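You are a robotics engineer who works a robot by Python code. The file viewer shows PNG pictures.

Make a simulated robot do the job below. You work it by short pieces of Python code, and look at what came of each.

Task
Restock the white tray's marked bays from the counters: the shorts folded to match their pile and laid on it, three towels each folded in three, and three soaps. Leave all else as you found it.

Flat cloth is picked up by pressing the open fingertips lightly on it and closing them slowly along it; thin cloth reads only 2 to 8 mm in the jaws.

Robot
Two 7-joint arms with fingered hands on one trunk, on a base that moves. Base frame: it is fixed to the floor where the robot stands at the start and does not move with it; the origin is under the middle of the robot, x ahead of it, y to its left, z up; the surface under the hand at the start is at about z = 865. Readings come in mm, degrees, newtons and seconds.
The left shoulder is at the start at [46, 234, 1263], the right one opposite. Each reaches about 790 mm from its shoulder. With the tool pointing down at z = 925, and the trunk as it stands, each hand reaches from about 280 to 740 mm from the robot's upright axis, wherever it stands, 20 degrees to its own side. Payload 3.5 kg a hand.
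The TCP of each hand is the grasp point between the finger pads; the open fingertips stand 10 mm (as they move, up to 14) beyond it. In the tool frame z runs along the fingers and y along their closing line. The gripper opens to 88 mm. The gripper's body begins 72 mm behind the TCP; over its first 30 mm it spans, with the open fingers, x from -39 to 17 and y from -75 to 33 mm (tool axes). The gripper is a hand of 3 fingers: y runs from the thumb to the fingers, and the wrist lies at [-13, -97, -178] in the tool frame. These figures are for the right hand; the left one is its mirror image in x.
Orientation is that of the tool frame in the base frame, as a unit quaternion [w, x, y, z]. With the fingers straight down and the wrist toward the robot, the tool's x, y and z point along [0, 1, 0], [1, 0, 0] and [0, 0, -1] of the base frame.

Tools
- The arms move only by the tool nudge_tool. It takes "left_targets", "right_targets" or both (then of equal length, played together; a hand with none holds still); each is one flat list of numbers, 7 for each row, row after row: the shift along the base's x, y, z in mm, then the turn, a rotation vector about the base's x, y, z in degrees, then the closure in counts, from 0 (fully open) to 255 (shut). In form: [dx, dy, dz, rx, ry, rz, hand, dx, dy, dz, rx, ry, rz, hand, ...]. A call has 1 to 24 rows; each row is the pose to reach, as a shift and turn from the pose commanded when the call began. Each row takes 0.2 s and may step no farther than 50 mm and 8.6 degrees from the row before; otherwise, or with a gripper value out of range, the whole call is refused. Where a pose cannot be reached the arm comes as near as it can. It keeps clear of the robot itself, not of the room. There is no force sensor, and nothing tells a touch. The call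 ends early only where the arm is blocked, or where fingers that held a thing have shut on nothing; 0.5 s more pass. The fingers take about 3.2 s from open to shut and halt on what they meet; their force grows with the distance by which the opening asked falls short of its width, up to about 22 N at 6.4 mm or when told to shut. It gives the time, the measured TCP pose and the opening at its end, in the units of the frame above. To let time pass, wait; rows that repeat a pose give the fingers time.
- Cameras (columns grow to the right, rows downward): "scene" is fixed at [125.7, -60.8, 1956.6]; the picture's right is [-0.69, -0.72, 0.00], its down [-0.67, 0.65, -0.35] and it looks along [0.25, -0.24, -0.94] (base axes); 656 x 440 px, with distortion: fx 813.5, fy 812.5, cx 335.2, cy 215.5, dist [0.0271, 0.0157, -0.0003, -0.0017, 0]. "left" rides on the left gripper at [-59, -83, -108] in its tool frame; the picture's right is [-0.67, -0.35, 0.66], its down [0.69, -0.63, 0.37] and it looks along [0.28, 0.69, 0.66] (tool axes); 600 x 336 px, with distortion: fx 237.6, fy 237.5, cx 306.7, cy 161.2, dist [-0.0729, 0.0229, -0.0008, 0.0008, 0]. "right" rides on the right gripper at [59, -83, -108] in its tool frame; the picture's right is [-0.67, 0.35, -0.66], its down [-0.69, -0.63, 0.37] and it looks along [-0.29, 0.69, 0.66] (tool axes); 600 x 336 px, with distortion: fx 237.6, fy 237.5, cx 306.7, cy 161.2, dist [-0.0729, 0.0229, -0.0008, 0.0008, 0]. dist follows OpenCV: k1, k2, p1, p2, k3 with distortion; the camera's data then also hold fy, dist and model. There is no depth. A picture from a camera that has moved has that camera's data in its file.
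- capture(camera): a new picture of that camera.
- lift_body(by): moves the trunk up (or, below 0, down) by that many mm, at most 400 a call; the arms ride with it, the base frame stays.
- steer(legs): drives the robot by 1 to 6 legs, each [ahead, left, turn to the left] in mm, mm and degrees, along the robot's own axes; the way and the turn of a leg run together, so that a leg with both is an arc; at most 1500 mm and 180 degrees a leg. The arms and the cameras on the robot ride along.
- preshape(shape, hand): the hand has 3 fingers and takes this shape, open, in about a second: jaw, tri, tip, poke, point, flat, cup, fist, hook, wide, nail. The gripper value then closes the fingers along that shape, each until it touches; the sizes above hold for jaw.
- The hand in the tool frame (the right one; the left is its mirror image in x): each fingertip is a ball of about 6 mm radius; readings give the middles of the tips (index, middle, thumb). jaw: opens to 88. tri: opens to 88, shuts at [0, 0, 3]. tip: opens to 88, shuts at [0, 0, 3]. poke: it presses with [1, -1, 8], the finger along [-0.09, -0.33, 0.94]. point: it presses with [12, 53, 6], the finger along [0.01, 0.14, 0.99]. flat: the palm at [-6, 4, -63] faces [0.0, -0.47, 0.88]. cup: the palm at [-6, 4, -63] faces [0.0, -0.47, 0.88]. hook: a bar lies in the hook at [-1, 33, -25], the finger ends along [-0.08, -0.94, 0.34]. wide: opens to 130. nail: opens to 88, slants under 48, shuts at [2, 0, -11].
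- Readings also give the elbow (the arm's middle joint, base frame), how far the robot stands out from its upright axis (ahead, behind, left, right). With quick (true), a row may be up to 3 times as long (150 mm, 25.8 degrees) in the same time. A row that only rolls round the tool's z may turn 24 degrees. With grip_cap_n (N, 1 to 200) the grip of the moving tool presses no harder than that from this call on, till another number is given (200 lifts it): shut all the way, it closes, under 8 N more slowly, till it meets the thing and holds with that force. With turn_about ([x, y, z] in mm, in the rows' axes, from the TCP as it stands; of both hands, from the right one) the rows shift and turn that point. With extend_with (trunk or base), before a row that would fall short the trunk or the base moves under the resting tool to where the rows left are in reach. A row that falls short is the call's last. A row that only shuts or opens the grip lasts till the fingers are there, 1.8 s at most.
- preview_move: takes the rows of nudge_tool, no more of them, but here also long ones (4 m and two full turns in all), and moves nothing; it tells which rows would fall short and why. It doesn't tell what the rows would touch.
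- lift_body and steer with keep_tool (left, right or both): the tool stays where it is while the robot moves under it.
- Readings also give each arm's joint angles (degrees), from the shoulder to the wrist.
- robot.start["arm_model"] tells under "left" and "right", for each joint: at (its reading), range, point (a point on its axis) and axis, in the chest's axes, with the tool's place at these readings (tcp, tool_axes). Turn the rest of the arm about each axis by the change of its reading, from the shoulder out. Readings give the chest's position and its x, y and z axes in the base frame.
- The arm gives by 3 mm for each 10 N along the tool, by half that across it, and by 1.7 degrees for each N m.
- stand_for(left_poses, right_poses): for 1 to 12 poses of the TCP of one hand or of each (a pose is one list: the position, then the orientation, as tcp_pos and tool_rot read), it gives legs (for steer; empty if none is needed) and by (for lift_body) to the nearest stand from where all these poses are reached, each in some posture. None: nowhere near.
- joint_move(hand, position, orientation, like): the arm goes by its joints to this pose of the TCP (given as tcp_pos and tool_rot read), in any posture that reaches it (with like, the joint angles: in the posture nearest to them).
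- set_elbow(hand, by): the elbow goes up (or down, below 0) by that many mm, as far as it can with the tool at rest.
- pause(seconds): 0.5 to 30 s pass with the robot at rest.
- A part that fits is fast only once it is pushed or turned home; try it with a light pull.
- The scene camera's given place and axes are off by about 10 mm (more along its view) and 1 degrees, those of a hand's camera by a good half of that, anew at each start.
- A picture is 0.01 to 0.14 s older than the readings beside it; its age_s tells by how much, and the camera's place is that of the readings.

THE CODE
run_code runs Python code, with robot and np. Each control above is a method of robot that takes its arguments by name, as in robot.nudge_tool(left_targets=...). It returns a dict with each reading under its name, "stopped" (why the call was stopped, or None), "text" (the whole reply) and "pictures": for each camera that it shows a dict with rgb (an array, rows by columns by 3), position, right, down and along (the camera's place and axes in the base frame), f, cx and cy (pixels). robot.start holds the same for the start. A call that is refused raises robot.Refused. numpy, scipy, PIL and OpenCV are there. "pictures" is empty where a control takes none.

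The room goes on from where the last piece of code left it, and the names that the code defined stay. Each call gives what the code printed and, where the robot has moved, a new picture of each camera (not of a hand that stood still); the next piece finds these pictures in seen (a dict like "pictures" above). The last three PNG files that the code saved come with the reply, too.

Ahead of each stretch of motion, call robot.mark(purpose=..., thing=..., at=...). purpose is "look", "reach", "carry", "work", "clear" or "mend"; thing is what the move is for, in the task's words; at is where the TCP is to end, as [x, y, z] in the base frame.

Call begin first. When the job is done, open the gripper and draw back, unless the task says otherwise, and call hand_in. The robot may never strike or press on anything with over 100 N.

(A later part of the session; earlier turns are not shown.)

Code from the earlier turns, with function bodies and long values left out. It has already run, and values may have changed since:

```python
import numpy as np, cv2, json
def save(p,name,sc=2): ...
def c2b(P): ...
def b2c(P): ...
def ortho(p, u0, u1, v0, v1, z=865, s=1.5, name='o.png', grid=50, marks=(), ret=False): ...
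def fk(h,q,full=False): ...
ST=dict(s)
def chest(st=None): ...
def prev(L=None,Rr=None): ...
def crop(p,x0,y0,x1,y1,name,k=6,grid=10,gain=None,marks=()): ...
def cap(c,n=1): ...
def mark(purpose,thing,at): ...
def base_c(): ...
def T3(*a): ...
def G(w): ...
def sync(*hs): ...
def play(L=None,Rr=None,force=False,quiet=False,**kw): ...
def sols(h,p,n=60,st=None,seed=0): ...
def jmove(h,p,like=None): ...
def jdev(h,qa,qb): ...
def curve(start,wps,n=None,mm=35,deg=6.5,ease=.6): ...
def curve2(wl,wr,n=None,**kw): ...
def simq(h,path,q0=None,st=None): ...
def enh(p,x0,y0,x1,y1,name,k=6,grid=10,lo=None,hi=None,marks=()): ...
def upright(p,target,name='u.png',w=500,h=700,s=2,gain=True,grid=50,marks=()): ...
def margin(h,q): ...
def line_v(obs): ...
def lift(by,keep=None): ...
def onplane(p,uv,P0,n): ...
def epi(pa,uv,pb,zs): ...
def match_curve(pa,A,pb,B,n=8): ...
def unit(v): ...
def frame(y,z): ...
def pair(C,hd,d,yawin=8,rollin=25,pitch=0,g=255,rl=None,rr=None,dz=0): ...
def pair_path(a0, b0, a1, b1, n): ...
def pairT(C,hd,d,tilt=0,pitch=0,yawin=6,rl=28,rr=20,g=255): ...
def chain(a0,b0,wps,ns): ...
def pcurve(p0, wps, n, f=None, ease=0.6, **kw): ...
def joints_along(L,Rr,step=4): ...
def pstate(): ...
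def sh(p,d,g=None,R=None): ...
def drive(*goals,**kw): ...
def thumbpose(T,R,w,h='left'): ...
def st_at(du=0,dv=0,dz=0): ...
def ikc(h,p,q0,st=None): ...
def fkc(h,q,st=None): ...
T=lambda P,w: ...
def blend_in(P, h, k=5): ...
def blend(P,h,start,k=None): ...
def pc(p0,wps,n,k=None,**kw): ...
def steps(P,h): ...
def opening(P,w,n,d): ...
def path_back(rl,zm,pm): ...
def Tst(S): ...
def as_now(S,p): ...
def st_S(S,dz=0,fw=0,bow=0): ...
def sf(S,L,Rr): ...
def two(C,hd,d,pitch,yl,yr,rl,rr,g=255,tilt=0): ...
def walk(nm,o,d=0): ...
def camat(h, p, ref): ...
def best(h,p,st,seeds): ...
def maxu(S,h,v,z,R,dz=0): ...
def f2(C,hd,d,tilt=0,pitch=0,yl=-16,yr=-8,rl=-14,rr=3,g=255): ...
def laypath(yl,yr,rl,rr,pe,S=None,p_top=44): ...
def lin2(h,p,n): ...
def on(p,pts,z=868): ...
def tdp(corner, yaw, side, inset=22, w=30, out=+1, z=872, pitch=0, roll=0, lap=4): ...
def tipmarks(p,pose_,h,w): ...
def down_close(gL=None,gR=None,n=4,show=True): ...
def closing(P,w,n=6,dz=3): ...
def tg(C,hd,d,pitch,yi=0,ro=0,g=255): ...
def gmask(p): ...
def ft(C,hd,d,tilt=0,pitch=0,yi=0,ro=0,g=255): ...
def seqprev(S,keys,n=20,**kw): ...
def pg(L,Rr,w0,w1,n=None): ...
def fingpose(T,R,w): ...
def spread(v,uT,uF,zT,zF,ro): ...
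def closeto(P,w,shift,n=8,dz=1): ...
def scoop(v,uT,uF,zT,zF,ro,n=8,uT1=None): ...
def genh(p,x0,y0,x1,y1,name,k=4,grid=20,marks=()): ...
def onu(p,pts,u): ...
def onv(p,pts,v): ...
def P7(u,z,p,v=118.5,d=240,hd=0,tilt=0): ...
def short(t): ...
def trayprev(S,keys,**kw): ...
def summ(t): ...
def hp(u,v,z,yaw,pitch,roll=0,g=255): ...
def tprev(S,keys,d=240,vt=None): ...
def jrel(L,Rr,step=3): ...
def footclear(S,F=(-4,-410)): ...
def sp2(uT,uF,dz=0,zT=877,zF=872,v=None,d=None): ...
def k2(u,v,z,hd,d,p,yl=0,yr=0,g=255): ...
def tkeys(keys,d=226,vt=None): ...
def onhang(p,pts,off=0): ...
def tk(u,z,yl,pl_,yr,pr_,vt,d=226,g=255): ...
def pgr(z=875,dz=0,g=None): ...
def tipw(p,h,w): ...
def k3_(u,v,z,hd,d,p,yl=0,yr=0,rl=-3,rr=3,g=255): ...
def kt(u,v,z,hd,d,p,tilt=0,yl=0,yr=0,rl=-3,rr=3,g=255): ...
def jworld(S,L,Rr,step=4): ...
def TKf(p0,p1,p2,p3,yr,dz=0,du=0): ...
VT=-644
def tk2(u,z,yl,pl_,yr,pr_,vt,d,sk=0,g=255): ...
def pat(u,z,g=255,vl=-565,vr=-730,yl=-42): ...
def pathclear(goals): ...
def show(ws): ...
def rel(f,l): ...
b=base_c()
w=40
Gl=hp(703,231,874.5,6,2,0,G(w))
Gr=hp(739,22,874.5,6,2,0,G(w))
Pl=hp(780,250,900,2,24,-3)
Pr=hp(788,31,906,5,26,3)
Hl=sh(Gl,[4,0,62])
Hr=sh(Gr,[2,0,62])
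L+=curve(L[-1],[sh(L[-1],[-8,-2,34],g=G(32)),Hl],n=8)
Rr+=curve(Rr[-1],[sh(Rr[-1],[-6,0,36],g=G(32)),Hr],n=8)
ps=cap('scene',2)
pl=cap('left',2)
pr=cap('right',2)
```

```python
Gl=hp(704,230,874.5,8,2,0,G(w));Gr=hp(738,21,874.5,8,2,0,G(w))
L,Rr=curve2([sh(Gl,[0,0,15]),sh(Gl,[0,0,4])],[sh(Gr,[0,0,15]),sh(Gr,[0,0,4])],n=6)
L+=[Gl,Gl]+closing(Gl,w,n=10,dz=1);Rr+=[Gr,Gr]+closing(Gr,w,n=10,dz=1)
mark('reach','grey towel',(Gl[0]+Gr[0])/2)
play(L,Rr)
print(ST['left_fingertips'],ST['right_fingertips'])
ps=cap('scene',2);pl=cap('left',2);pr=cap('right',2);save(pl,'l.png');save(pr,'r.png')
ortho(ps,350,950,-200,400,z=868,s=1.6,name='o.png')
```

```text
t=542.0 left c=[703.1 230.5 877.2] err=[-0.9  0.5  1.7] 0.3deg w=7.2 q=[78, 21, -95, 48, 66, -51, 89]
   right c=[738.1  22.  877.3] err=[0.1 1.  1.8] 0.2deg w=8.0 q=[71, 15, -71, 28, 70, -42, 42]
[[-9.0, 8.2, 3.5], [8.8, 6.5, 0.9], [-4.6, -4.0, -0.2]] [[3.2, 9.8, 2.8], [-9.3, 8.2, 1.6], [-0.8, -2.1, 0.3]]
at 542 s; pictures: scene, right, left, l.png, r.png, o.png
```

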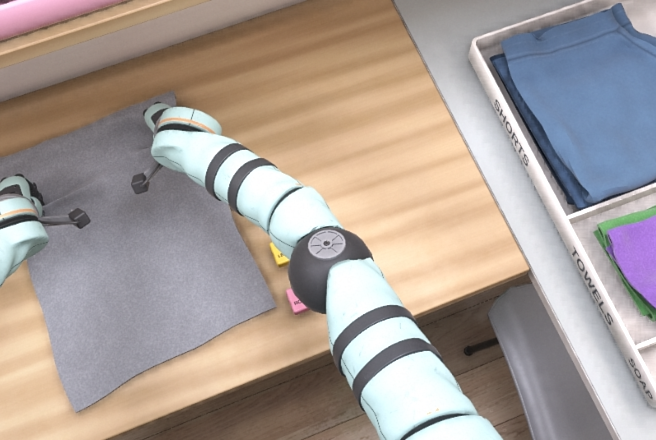

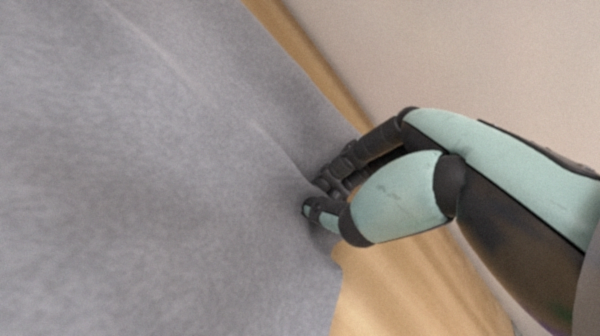

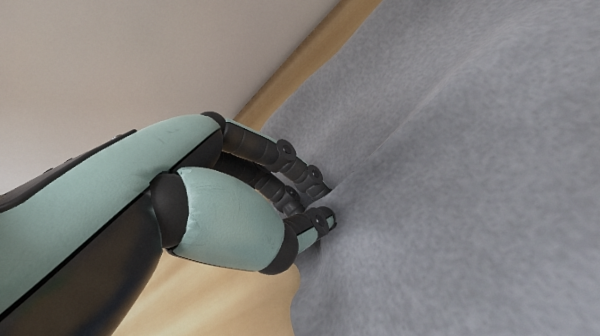

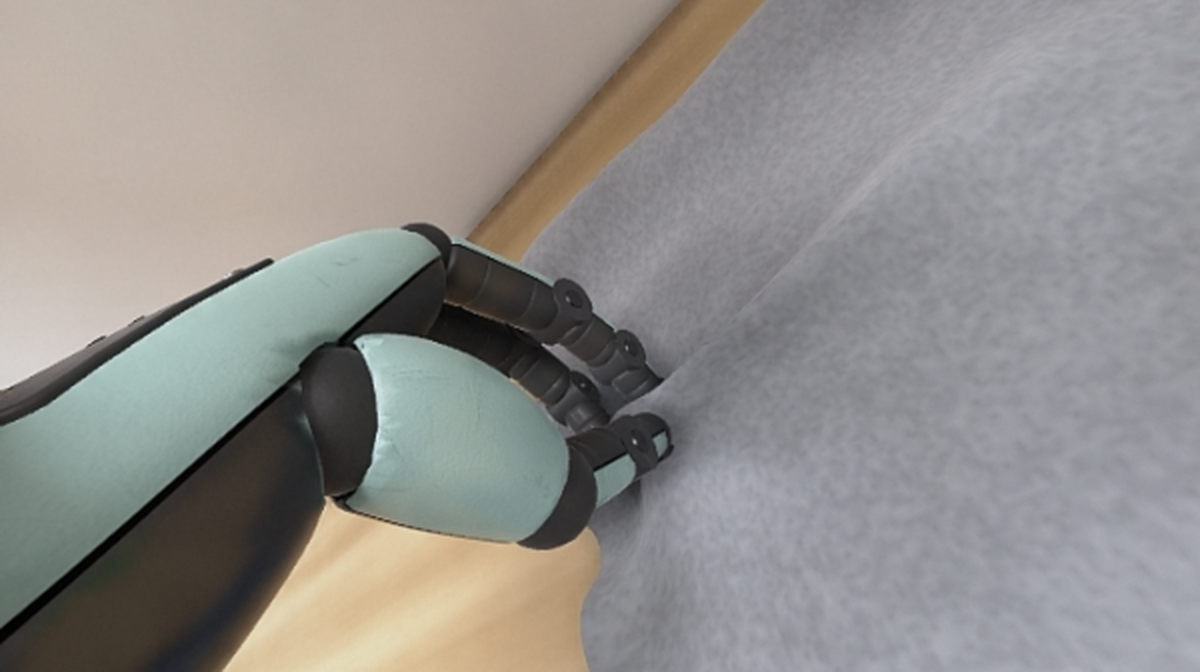

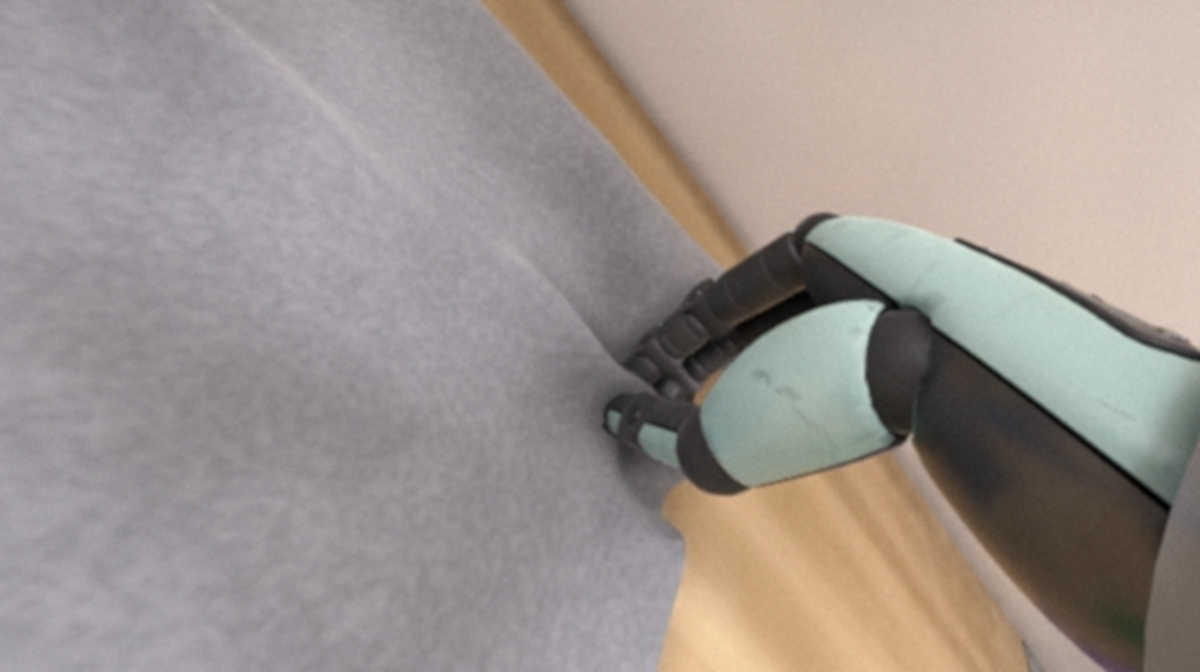

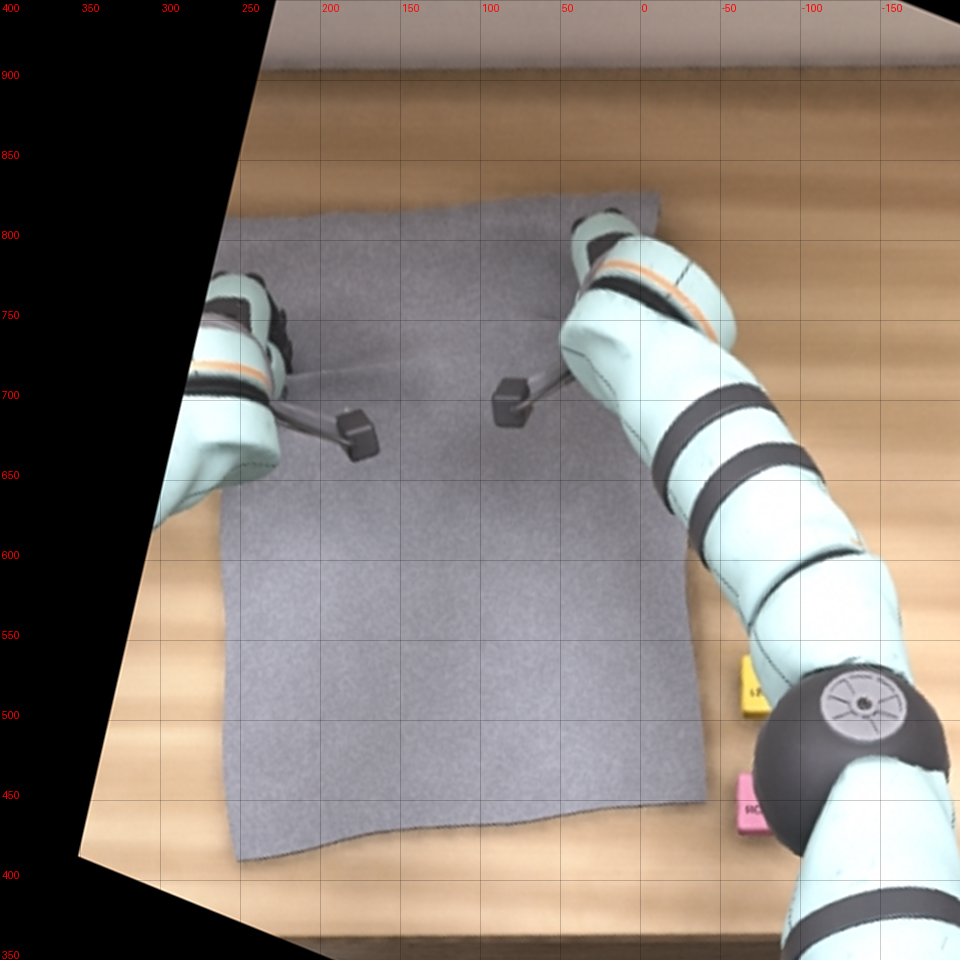

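```python
ortho(pl,620,920,-60,340,z=869,s=2.5,name='ol.png',grid=25)
ortho(pr,620,920,-100,300,z=869,s=2.5,name='or.png',grid=25)
print(on(ps,[(76,412),(275,308),(175,92),(100,117),(30,147)],869))
print(T3((ps,(175,92)),(pr,(360,135))))
crop(ps,0,70,240,240,'c.png',k=5,grid=20,gain=1.6)
```

```text
[[411.7 251.  869. ]
 [446.9 -39.4 869. ]
 [824.6 -14.5 869. ]
 [824.8 103.7 869. ]
 [814.  213.7 869. ]]
(array([829.1,   2.3, 876.9]), array([18.6, 18.6]))
at 542 s; pictures: ol.png, or.png, c.png
```

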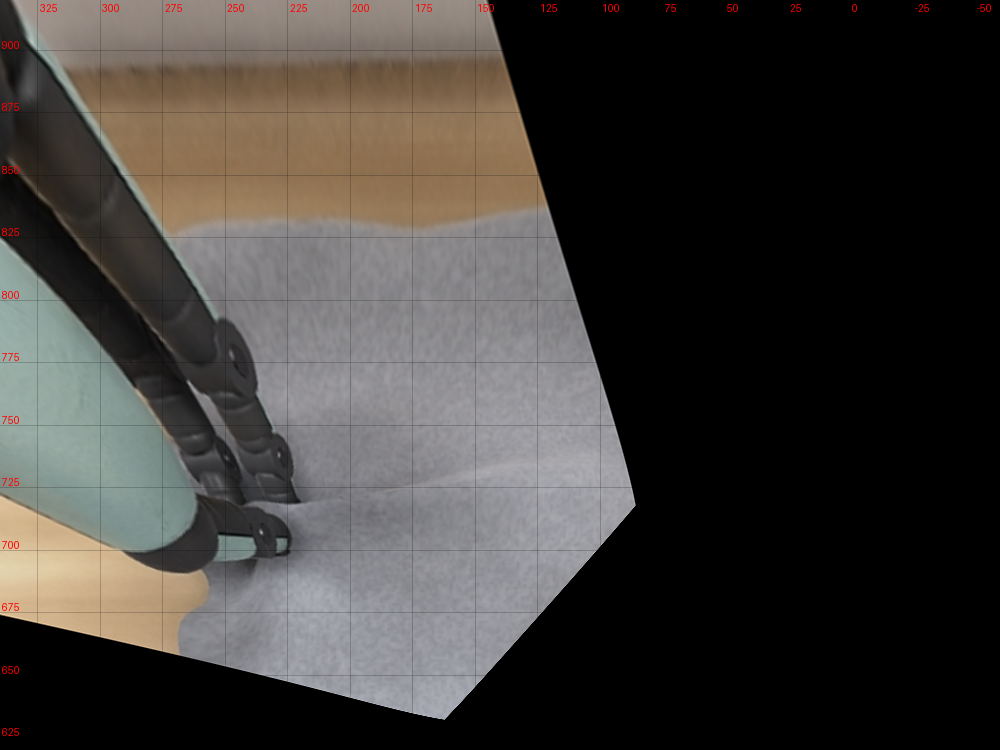

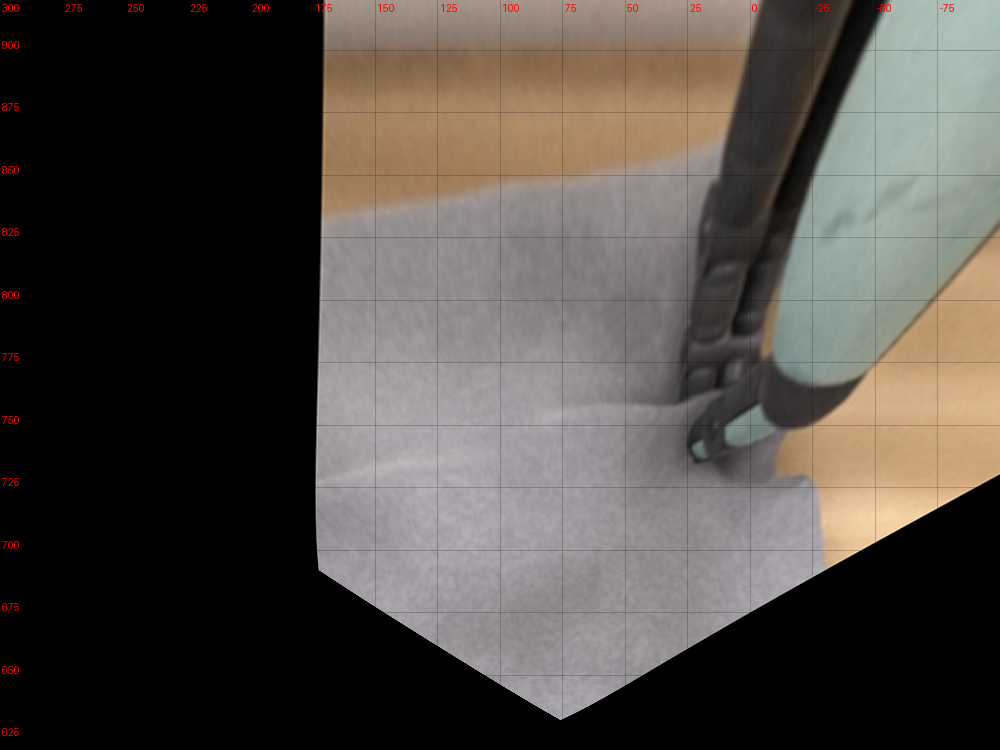

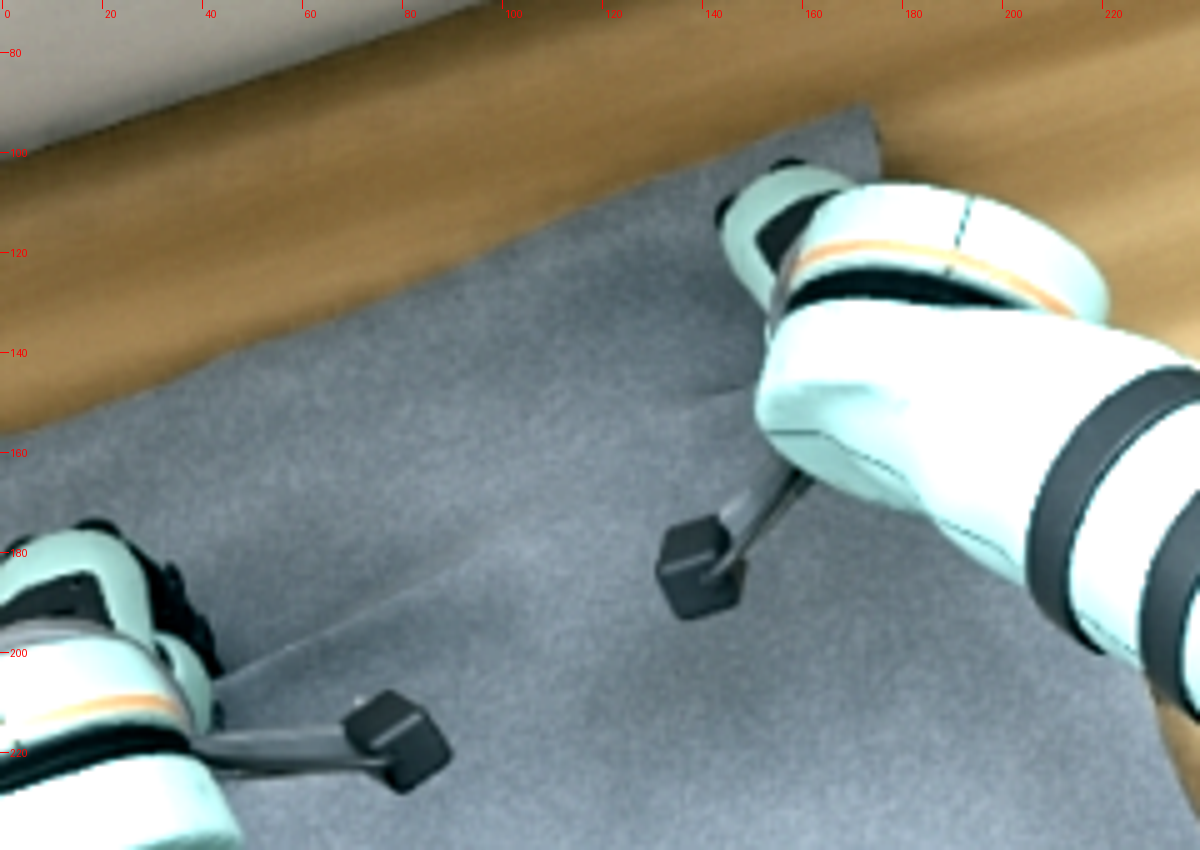

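```python
DP=214
ks=[k2(716,125,930,9,DP,5,-1,-1),k2(668,124,1040,7,DP,14,-2,0),k2(580,120,1165,7,DP,26,-5,0),k2(540,82,1226,12,DP,34,-10,-2),k2(530,2,1246,19,DP,38,-14,-5)]
L,Rr=curve2([k[0] for k in ks],[k[1] for k in ks],n=20)
print(len(L),prev(L,Rr));jrel(L,Rr,step=5)
print(VT)
print(pathclear([(52,-122,-39)]))
```

```text
20 every row is in reach
l 4 [ 85  35 -94  74  61 -60 104] 0 tcp [639. 114. 971.] elb [ 334.  314. 1239.] wr [ 513.  117. 1132.]
l 9 [ 95  53 -91 110  59 -81 123] 0 tcp [ 563.  115. 1106.] elb [ 302.  382. 1317.] wr [ 409.  128. 1238.]
l 14 [ 110   54  -87  131   73 -109  145] 0 tcp [ 472.   74. 1223.] elb [ 287.  365. 1389.] wr [ 292.   87. 1318.]
l 19 [ 122   34  -89  122   89 -125  165] 0 tcp [ 445.  -14. 1246.] elb [ 299.  251. 1428.] wr [ 257.  -15. 1327.]
r 4 [ 72  34 -71  63  60 -53  68] 0 tcp [672. -99. 967.] elb [ 333. -310. 1183.] wr [ 556. -137. 1128.]
r 9 [ 74  52 -66 103  54 -76  95] 0 tcp [ 594.  -98. 1096.] elb [ 308. -389. 1232.] wr [ 449. -139. 1230.]
r 14 [ 77  69 -57 129  58 -84 104] 0 tcp [ 517. -131. 1218.] elb [ 260. -449. 1285.] wr [ 345. -176. 1316.]
r 19 [ 67  90 -51 130  51 -54  90] 0 tcp [ 515. -216. 1246.] elb [ 166. -507. 1309.] wr [ 340. -278. 1321.]
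-644
[([59, 88, -4], 284, 148, 296), ([66, 59, -9], 256, 128, 256), ([70, 28, -14], 225, 111, 216), ([72, -2, -19], 191, 99, 177), ([71, -33, -24], 156, 90, 140), ([67, -63, -29], 119, 86, 105), ([61, -93, -34], 80, 86, 72), ([52, -122, -39], 40, 91, 42)]
at 542 s; pictures: scene
```

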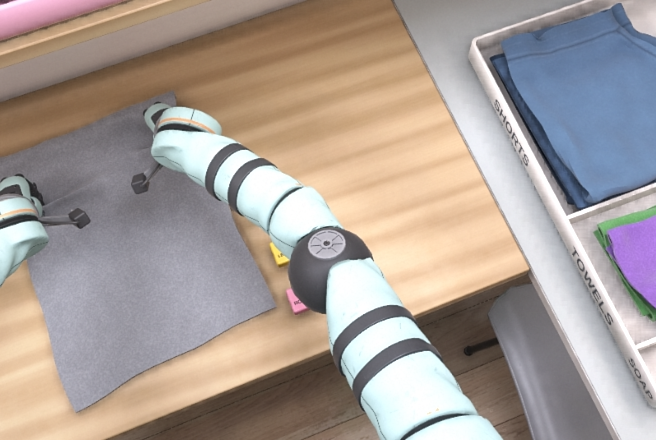

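```python
mark('carry','grey towel',(ks[-1][0][0]+ks[-1][1][0])/2)
play(L,Rr)
print(b2c(ST['left_elbow']),b2c(ST['right_elbow']),ST['left_fingertips'],ST['right_fingertips'])
ps=cap('scene',1);pl=cap('left',1);pr=cap('right',1);save(ps,'s.png');save(pl,'l.png');save(pr,'r.png')
```

```text
t=547.2 left c=[ 493.8  102.8 1247.3] err=[-1.3 -0.4  1.3] 0.3deg w=2.5 q=[122, 35, -89, 123, 90, -125, 165]
   right c=[ 563.8 -100.  1247.7] err=[-1.1 -0.8  1.7] 0.3deg w=1.8 q=[68, 90, -50, 131, 52, -56, 91]
[ 347.   372.1 1429. ] [ 216.1 -391.1 1311. ] [[-8.5, 8.6, 3.7], [8.5, 4.9, 2.4], [-4.1, -2.9, 1.9]] [[12.6, 7.8, 3.2], [-9.8, 5.5, 2.0], [2.6, -0.2, 0.5]]
at 547 s; pictures: scene, right, left, s.png, l.png, r.png
```

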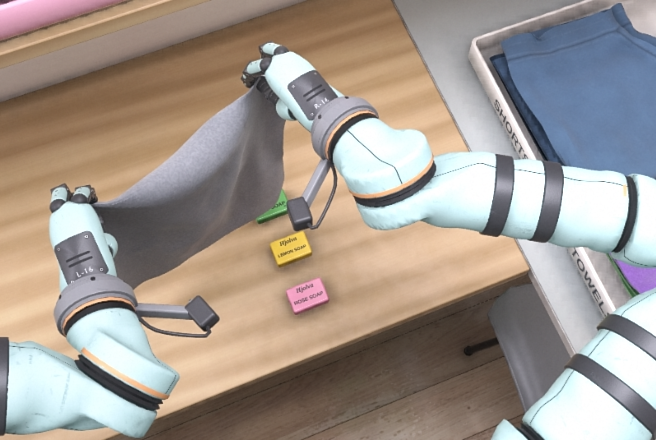

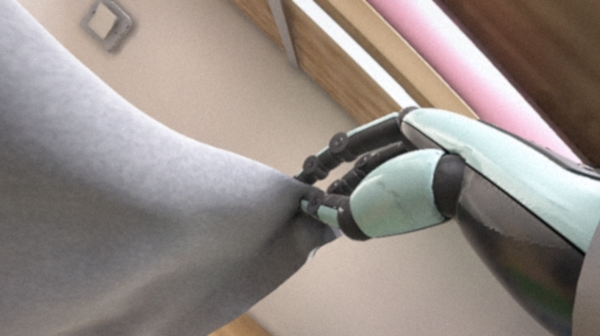

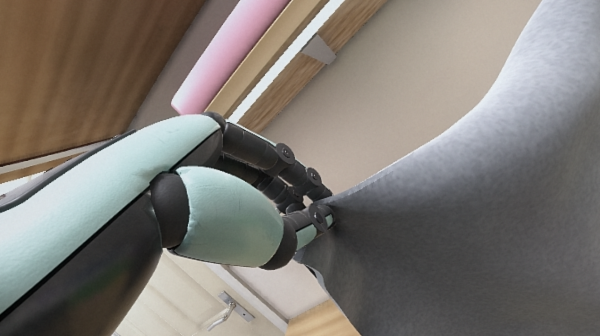

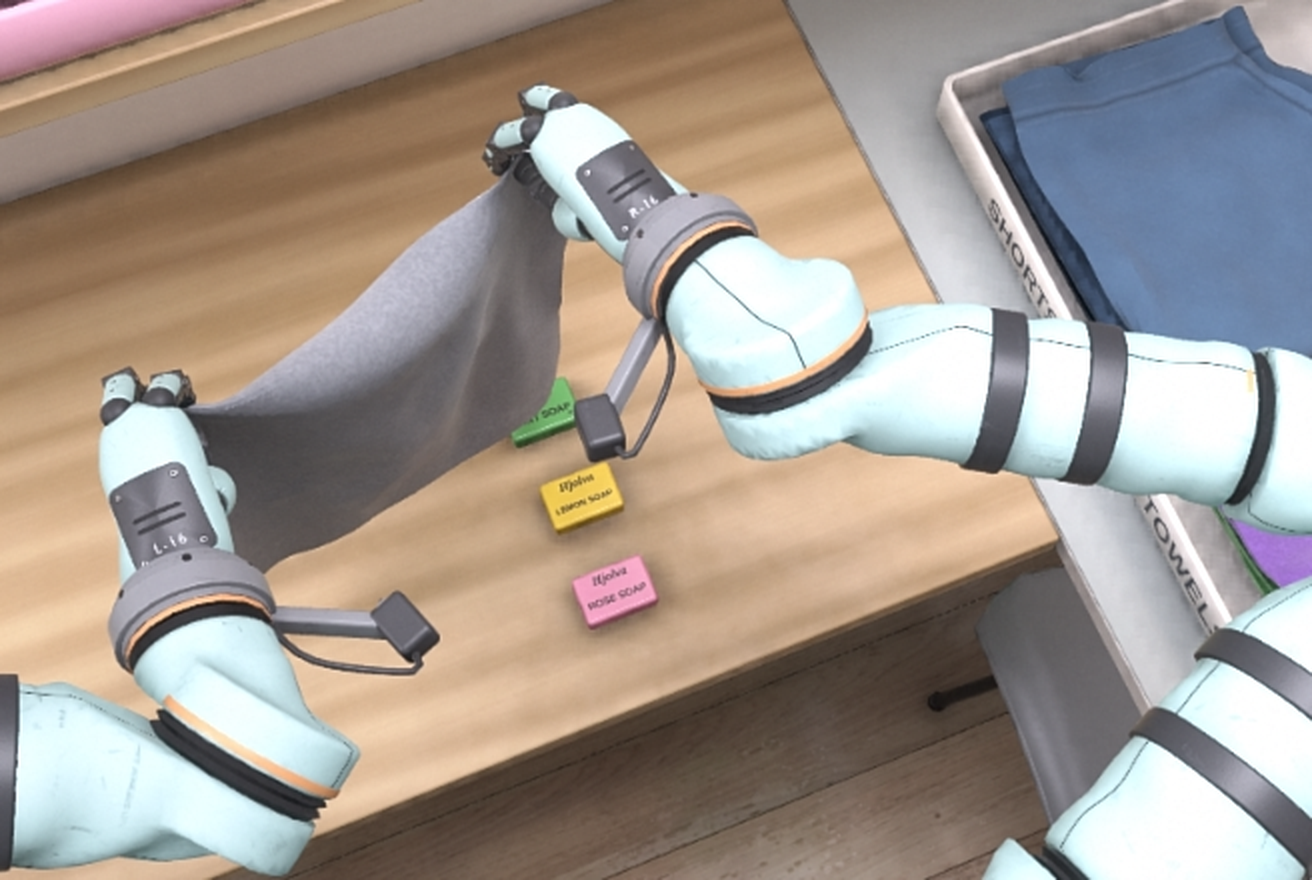

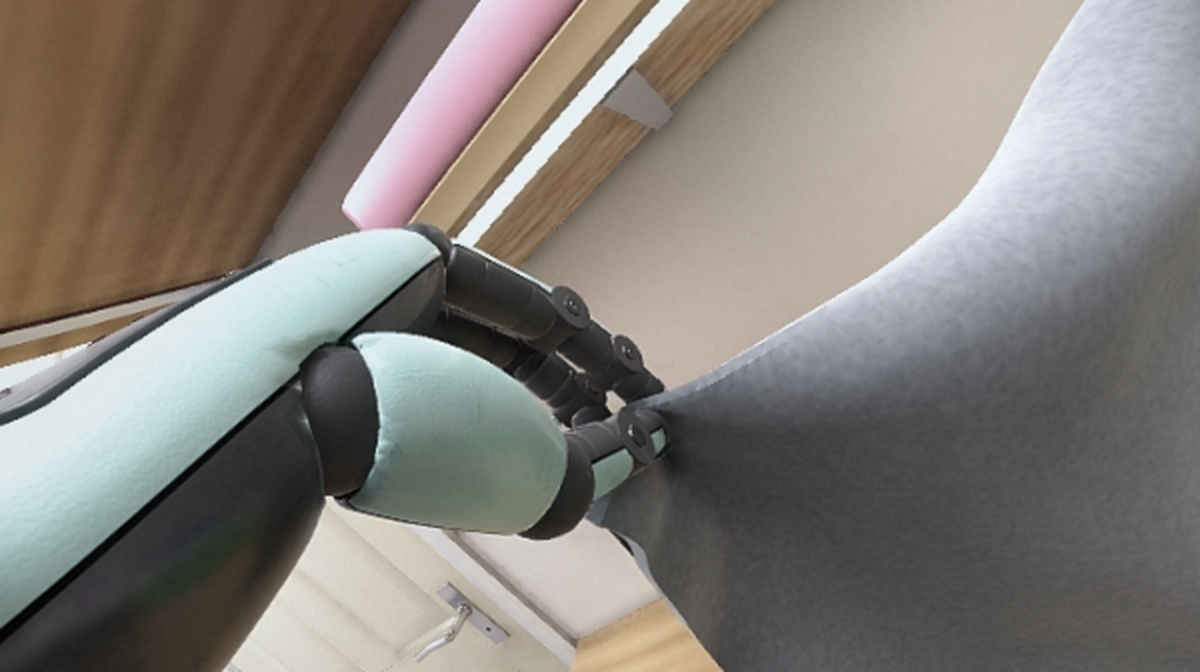

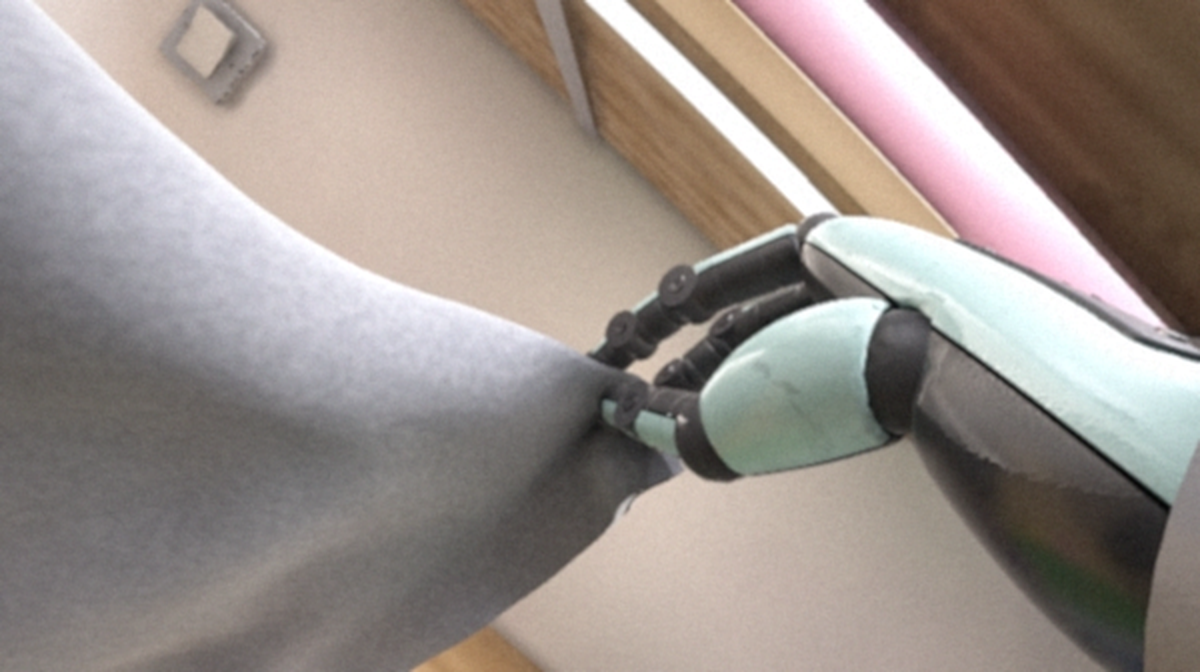

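```python
mark('carry','grey towel',c2b([352,-513,1246]))
r=drive((52,-122,-39))
print(b2c(ST['left_elbow']),b2c(ST['right_elbow']),ST['left_fingertips'],ST['right_fingertips'])
ps2=cap('scene',1);pl=cap('left',1);pr=cap('right',1);save(ps2,'s.png');save(pl,'l.png');save(pr,'r.png')
for z in (920,940): print(z,on(ps,[(132,286),(180,262),(230,233),(258,218),(276,195)],z).round().tolist())
```

```text
drive [[81.0, -230.0, -40.0]] -> [  48.4 -123.1  -39.4] None
t=550.6 left c=[ 377.1 -423.5 1247.2] err=[0. 0. 0.] 0.0deg w=2.5 q=[122, 35, -89, 123, 89, -125, 165]
   right c=[ 297.6 -622.7 1247.2] err=[0. 0. 0.] 0.0deg w=1.2 q=[68, 90, -50, 131, 52, -55, 91]
[ 440.5 -122.8 1428. ] [-156.4 -617.9 1311. ] [[-8.5, 8.6, 3.7], [8.4, 4.6, 1.1], [-4.1, -2.9, 1.9]] [[13.1, 7.7, 3.6], [-10.2, 5.9, 3.2], [2.1, 0.1, -0.2]]
920 [[531.0, 128.0, 920.0], [540.0, 59.0, 920.0], [554.0, -17.0, 920.0], [561.0, -60.0, 920.0], [584.0, -95.0, 920.0]]
940 [[524.0, 125.0, 940.0], [532.0, 57.0, 940.0], [547.0, -17.0, 940.0], [553.0, -59.0, 940.0], [576.0, -93.0, 940.0]]
at 551 s; pictures: scene, right, left, s.png, l.png, r.png
```

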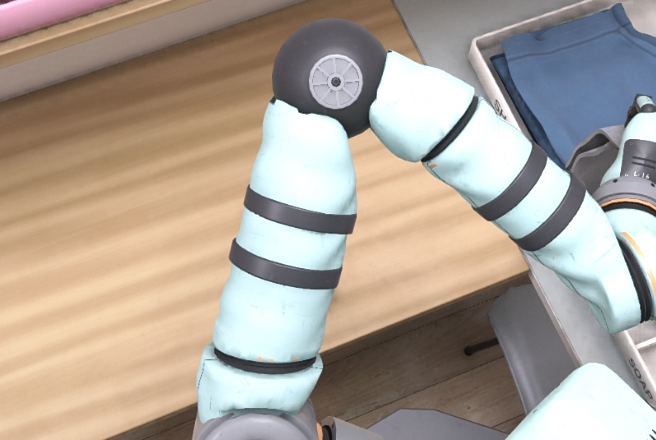

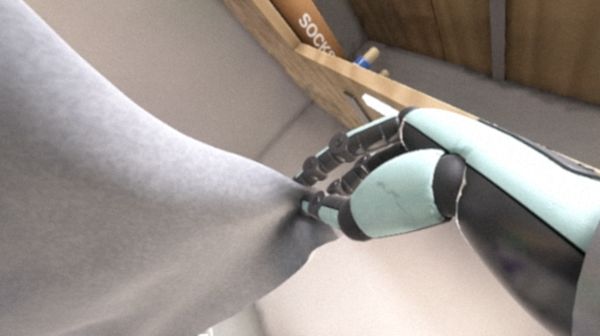

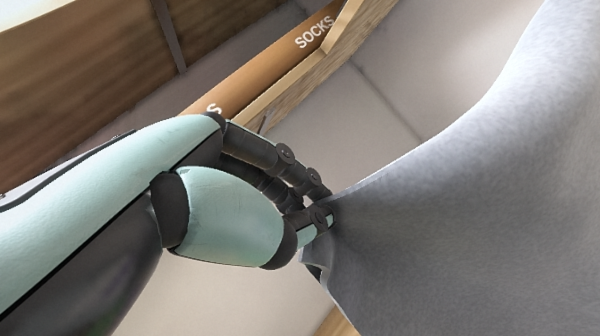

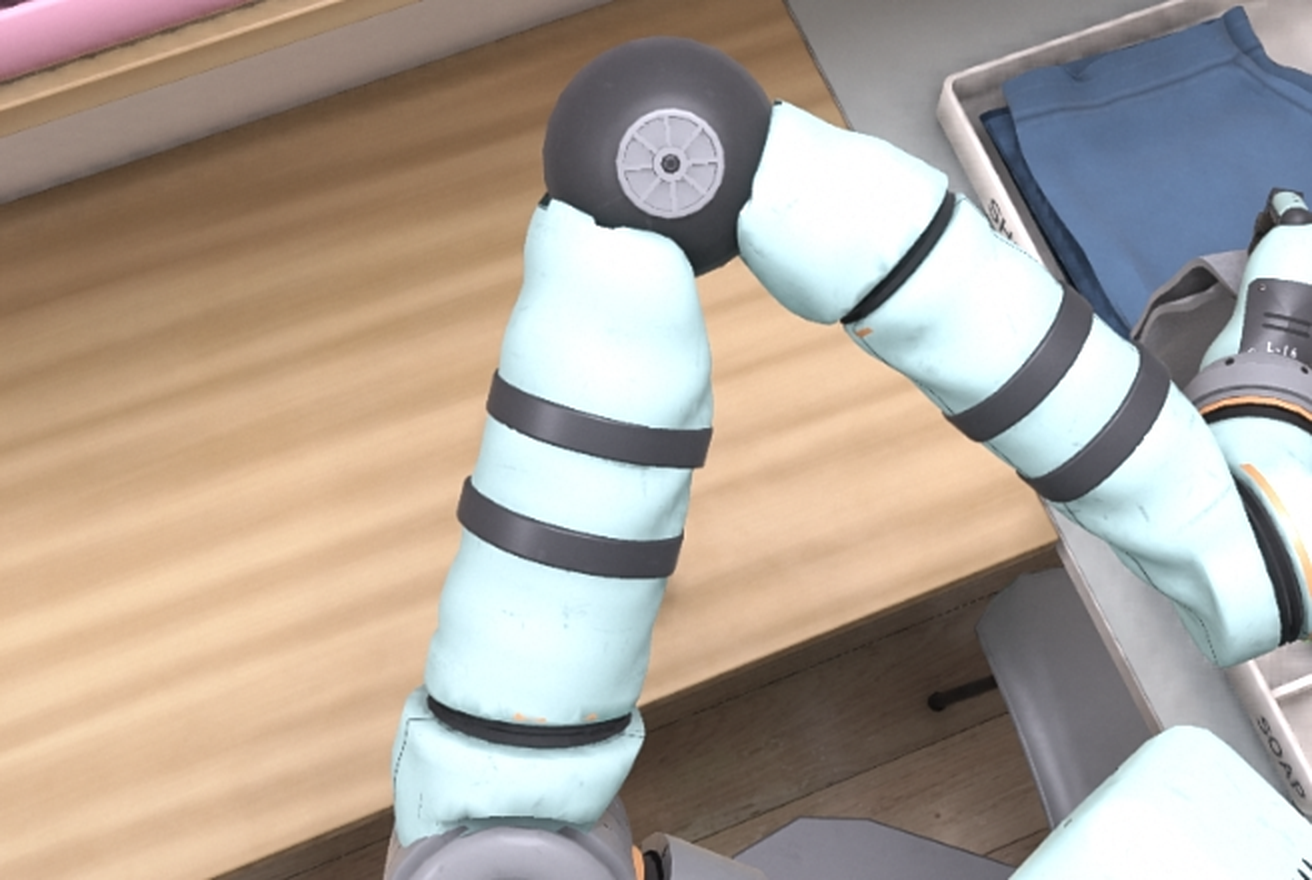

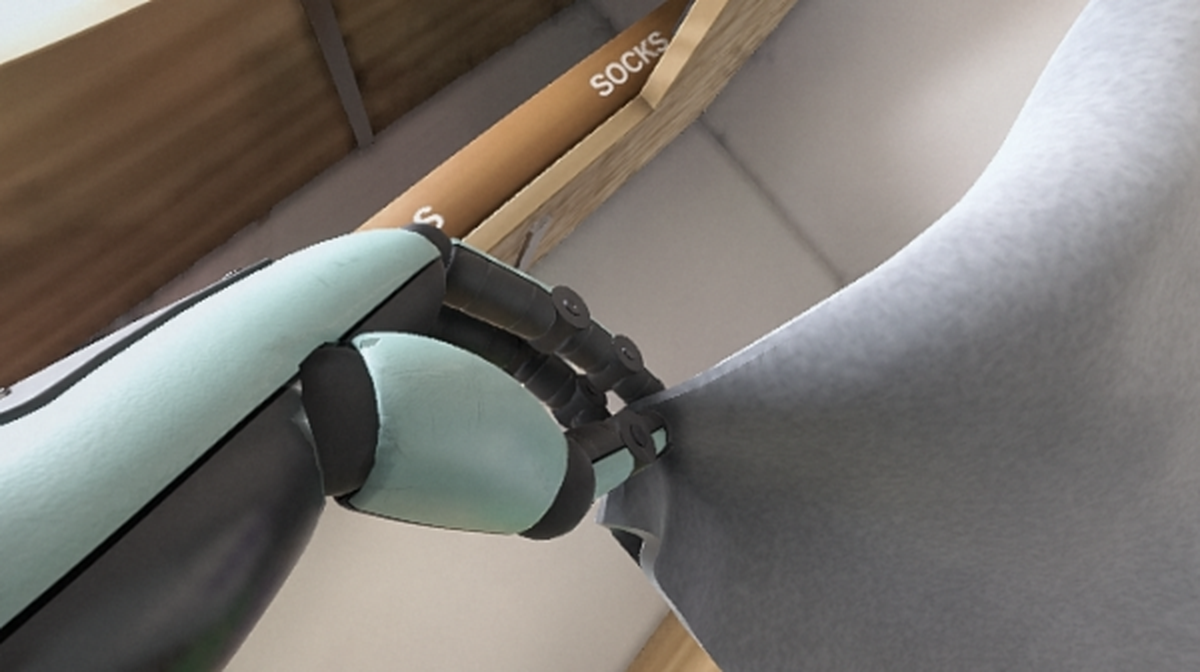

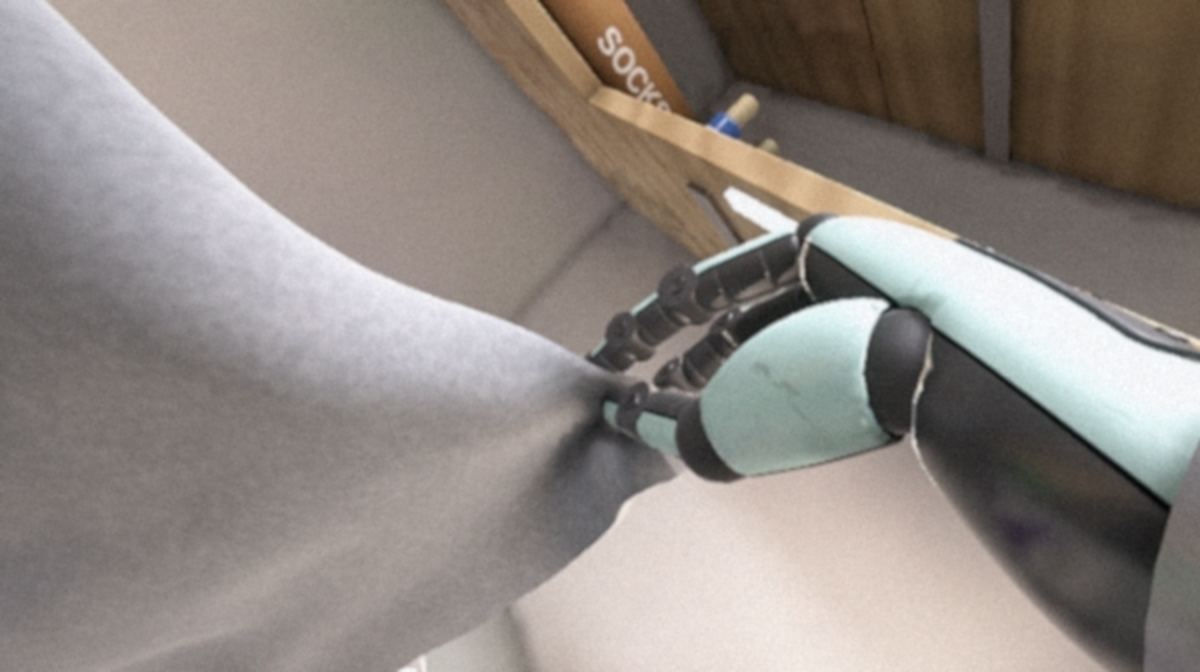

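```python
VT=-646;DP=215
def FL(p0=49,p1=44,p2=35,p3=19,yr=-16,yl4=-34):
    return [tk2(352,1241,-16,36,yr-2,p0,VT,DP,6),tk2(359,1222,-16,30,yr,p1,VT,DP,8),tk2(357,1199,-18,22,yr,p2,VT,DP,8),tk2(292,1140,-26,5,yr-2,p3,VT,DP,4),tk2(213,1078,yl4,-10,-20,8,VT,DP,0),
    tk2(226,1063,yl4+2,-12,-19,5,VT-1,DP,0),tk2(264,1036,-27,-12,-17,2,VT-2,DP),tk2(312,991,-21,-10,-14,0,VT-3,DP),tk2(354,949,-15,-5,-10,0,VT-4,DP),tk2(379,927,-12,-2,-8,2,VT-4,DP)]
W=FL()
La,Ra=curve2([W[0][0]],[W[0][1]],n=9)
Lb=curve(W[0][0],[k[0] for k in W[1:]],n=26);Rb=curve(W[0][1],[k[1] for k in W[1:]],n=26)
print(len(La),len(Lb),len(Rb),prev(La+Lb,Ra+Rb))
jworld(base_c(),La+Lb,Ra+Rb,step=3)
```

```text
9 26 26 every row is in reach
l 0 [ 122   33  -89  120   90 -126  165] 0 tcp [ 375. -431. 1247.] elb [ 434. -133. 1427.] wr [ 232. -311. 1327.]
l 2 [ 124   26  -90  111   95 -127  166] 0 tcp [ 368. -457. 1245.] elb [ 408. -161. 1427.] wr [ 214. -348. 1327.]
l 5 [ 125   14  -91   91  101 -129  166] 0 tcp [ 355. -505. 1243.] elb [ 364. -205. 1411.] wr [ 194. -420. 1326.]
l 8 [ 125    4  -91   73  103 -130  162] 0 tcp [ 346. -538. 1241.] elb [ 326. -234. 1389.] wr [ 180. -473. 1326.]
l 11 [ 122    5  -89   73  103 -127  159] 0 tcp [ 351. -538. 1221.] elb [ 338. -233. 1379.] wr [ 192. -474. 1324.]
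l 14 [ 117    7  -85   75  101 -121  153] 0 tcp [ 347. -538. 1194.] elb [ 359. -230. 1362.] wr [ 207. -470. 1320.]
l 17 [ 113    6  -81   75  102 -116  147] 0 tcp [ 308. -538. 1156.] elb [ 365. -234. 1343.] wr [ 205. -470. 1314.]
l 20 [ 108    0  -77   73  103 -111  141] 0 tcp [ 245. -538. 1112.] elb [ 350. -248. 1309.] wr [ 175. -475. 1289.]
l 23 [ 101   -3  -76   68  101 -105  133] 0 tcp [ 229. -540. 1061.] elb [ 349. -251. 1270.] wr [ 189. -489. 1252.]
l 26 [  96    0  -80   65   96 -102  134] 0 tcp [ 285. -541. 1017.] elb [ 370. -241. 1248.] wr [ 241. -495. 1211.]
l 29 [ 91  -1 -84  60  89 -98 135] 0 tcp [ 330. -542.  973.] elb [ 371. -237. 1220.] wr [ 266. -498. 1160.]
l 32 [ 88  -2 -88  54  84 -95 137] 0 tcp [ 363. -543.  940.] elb [ 369. -235. 1202.] wr [ 290. -499. 1122.]
l 34 [ 87  -4 -89  50  82 -93 137] 0 tcp [ 379. -543.  927.] elb [ 360. -238. 1194.] wr [ 291. -503. 1109.]
r 0 [ 67  90 -51 128  50 -52  89] 0 tcp [ 301. -631. 1247.] elb [-157. -618. 1307.] wr [ 126. -566. 1322.]
r 2 [ 65  88 -51 121  45 -42  84] 0 tcp [ 315. -661. 1245.] elb [-150. -621. 1297.] wr [ 136. -599. 1314.]
r 5 [ 64  84 -53 107  39 -25  73] 0 tcp [ 341. -716. 1243.] elb [-135. -627. 1283.] wr [ 150. -661. 1297.]
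r 8 [ 67  80 -58  95  38 -12  65] 0 tcp [ 358. -753. 1241.] elb [-113. -632. 1277.] wr [ 164. -706. 1284.]
r 11 [ 83  80 -80  91  48  -5  59] 0 tcp [ 367. -754. 1220.] elb [ -95. -630. 1313.] wr [ 178. -715. 1284.]
r 14 [ 110   76 -120   88   58    3   59] 0 tcp [ 363. -753. 1194.] elb [ -67. -613. 1377.] wr [ 182. -722. 1284.]
r 17 [ 125   72 -146   91   46   10   76] 0 tcp [ 311. -753. 1151.] elb [ -57. -594. 1418.] wr [ 157. -723. 1278.]
r 20 [ 124   81 -146   96  -15   11  128] 0 tcp [ 241. -753. 1108.] elb [-103. -599. 1403.] wr [ 109. -729. 1258.]
r 23 [ 116   78 -143   92  -29   17  139] 0 tcp [ 230. -755. 1059.] elb [ -84. -609. 1386.] wr [ 114. -740. 1224.]
r 26 [ 104   65 -134   78  -26   21  136] 0 tcp [ 286. -756. 1016.] elb [ -14. -619. 1349.] wr [ 184. -751. 1188.]
r 29 [  94   55 -126   64  -25   27  130] 0 tcp [ 330. -757.  973.] elb [  32. -617. 1300.] wr [ 234. -754. 1149.]
r 32 [  86   47 -119   49  -24   33  122] 0 tcp [ 364. -758.  940.] elb [  62. -608. 1253.] wr [ 264. -762. 1118.]
r 34 [  82   42 -116   40  -24   36  117] 0 tcp [ 379. -758.  927.] elb [  78. -598. 1226.] wr [ 276. -763. 1100.]
at 554 s; pictures: scene
```

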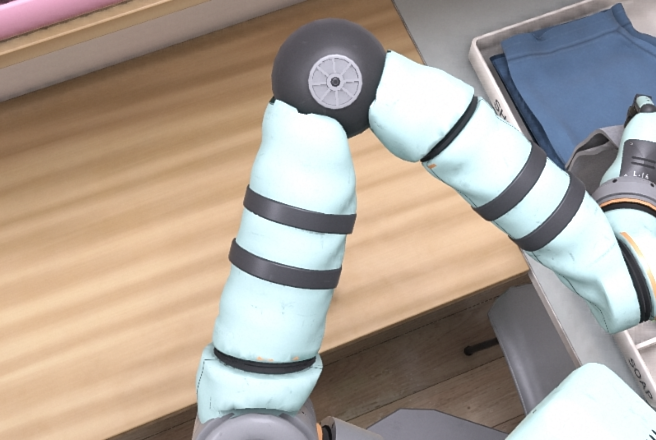

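```python
def FL(z0,ps_,ys,yl4=-34):
    p0,p1,p2,p3,p4=ps_;y0,y1,y2,y3,y4=ys
    return [tk2(352,z0,-16,36,y0,p0,VT,DP,6),tk2(359,(z0+1199)/2+1,-16,30,y1,p1,VT,DP,8),tk2(357,1199,-18,22,y2,p2,VT,DP,8),tk2(292,1140,-26,5,y3,p3,VT,DP,4),tk2(213,1078,yl4,-10,y4,p4,VT,DP,0),
    tk2(226,1063,yl4+2,-12,y4+1,p4-2,VT-1,DP,0),tk2(264,1036,-27,-12,y4+2,0,VT-2,DP),tk2(312,991,-21,-10,-12,-1,VT-3,DP),tk2(354,949,-15,-5,-10,0,VT-4,DP),tk2(379,927,-12,-2,-8,2,VT-4,DP)]
def mkp(W):
    La,Ra=curve2([W[0][0]],[W[0][1]],n=9)
    return La+curve(W[0][0],[k[0] for k in W[1:]],n=26),Ra+curve(W[0][1],[k[1] for k in W[1:]],n=26)
cp,cR=chest()
for z0,pp_,ys in [(1234,(44,39,33,15,3),(-14,-12,-12,-14,-16)),(1234,(45,40,34,17,4),(-8,-6,-6,-10,-14)),(1232,(43,38,31,12,0),(-10,-8,-8,-12,-16)),(1234,(46,40,33,14,2),(-18,-16,-16,-18,-20))]:
    L,Rr=mkp(FL(z0,pp_,ys));Q=simq('right',Rr)
    J=np.array([b2c(fk('right',q[0],True)[2]@cR.T+cp) for q in Q])
    fa=[min((np.hypot(max(p[1]+685,0),max(1350-p[2],0))) for p in np.linspace(j[3],j[5],12)) for j in J]
    print(z0,pp_,ys,'q6max',max(q[0][5] for q in Q),'wr zmax',J[6:,5,2].max().round(),'elb zmax',J[6:,3,2].max().round(),'min forearm-axis to shelf',round(min(fa)),int(np.argmin(fa)),'qend',Q[-1][0])
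```

```text
1234 (44, 39, 33, 15, 3) (-14, -12, -12, -14, -16) q6max 36.0 wr zmax 1300.0 elb zmax 1420.0 min forearm-axis to shelf 8 14 qend [  83.   42. -119.   40.  -20.   36.  115.]
1234 (45, 40, 34, 17, 4) (-8, -6, -6, -10, -14) q6max 36.0 wr zmax 1297.0 elb zmax 1415.0 min forearm-axis to shelf 5 14 qend [  84.   41. -123.   40.  -14.   36.  113.]
1232 (43, 38, 31, 12, 0) (-10, -8, -8, -12, -16) q6max -4.0 wr zmax 1302.0 elb zmax 1331.0 min forearm-axis to shelf 39 6 qend [ 68.  43. -71.  40. 124. -48. -23.]
1234 (46, 40, 33, 14, 2) (-18, -16, -16, -18, -20) q6max 36.0 wr zmax 1299.0 elb zmax 1427.0 min forearm-axis to shelf 11 15 qend [  81.   43. -112.   40.  -29.   36.  119.]
at 554 s; pictures: none, as the robot has not moved
```

```python
for z0,pp_,ys in [(1236,(47,42,35,17,4),(-26,-25,-25,-24,-22)),(1236,(46,41,34,15,3),(-24,-23,-22,-22,-20)),(1236,(47,42,35,17,4),(-30,-29,-28,-26,-22)),(1236,(45,39,32,13,2),(-27,-26,-25,-22,-20))]:
    L,Rr=mkp(FL(z0,pp_,ys));Q=simq('right',Rr)
    J=np.array([b2c(fk('right',q[0],True)[2]@cR.T+cp) for q in Q])
    fa=[min((np.hypot(max(p[1]+685,0),max(1350-p[2],0))) for p in np.linspace(j[3],j[5],12)) for j in J]
    print(z0,pp_,ys,'q6max',max(q[0][5] for q in Q),'wr zmax',J[6:,5,2].max().round(),'elb zmax',J[6:,3,2].max().round(),'min forearm-axis to shelf',round(min(fa)),int(np.argmin(fa)),'qend',Q[-1][0])
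    print([ (int(q[0][4]),int(q[0][5])) for q in Q[6:22]], np.round(fa[4:18]))
```

```text
1236 (47, 42, 35, 17, 4) (-26, -25, -25, -24, -22) q6max -26.0 wr zmax 1293.0 elb zmax 1321.0 min forearm-axis to shelf 50 15 qend [ 69.  44. -74.  40. 127. -46. -24.]
[(36, -32), (35, -30), (34, -28), (36, -27), (40, -27), (45, -26), (51, -27), (57, -27), (65, -27), (73, -28), (81, -29), (89, -31), (95, -33), (100, -34), (105, -36), (109, -38)] [78. 67. 63. 59. 67. 66. 66. 61. 65. 60. 56. 50. 52. 54.]
1236 (46, 41, 34, 15, 3) (-24, -23, -22, -22, -20) q6max -22.0 wr zmax 1296.0 elb zmax 1328.0 min forearm-axis to shelf 44 17 qend [ 70.  44. -77.  40. 130. -45. -25.]
[(40, -29), (39, -26), (38, -24), (41, -24), (46, -23), (51, -22), (58, -22), (67, -22), (75, -23), (83, -25), (91, -27), (98, -31), (103, -34), (107, -35), (111, -37), (114, -38)] [71. 59. 61. 56. 60. 65. 65. 62. 57. 51. 46. 47. 44. 44.]
1236 (47, 42, 35, 17, 4) (-30, -29, -28, -26, -22) q6max -33.0 wr zmax 1295.0 elb zmax 1315.0 min forearm-axis to shelf 55 18 qend [ 68.  43. -71.  40. 124. -48. -23.]
[(34, -39), (32, -37), (31, -35), (34, -35), (37, -34), (42, -34), (47, -33), (54, -33), (61, -33), (68, -33), (76, -34), (84, -35), (91, -36), (97, -37), (102, -38), (107, -39)] [83. 70. 65. 61. 61. 67. 69. 62. 63. 63. 60. 56. 56. 57.]
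1236 (45, 39, 32, 13, 2) (-27, -26, -25, -22, -20) q6max -29.0 wr zmax 1301.0 elb zmax 1316.0 min forearm-axis to shelf 46 15 qend [ 68.  43. -72.  40. 125. -47. -23.]
[(40, -34), (39, -32), (38, -30), (42, -30), (46, -30), (51, -29), (58, -29), (65, -29), (73, -30), (81, -31), (90, -34), (97, -37), (103, -40), (107, -41), (110, -42), (113, -43)] [69. 67. 57. 57. 58. 54. 57. 51. 58. 55. 47. 46. 50. 48.]
at 554 s; pictures: none, as the robot has not moved
```

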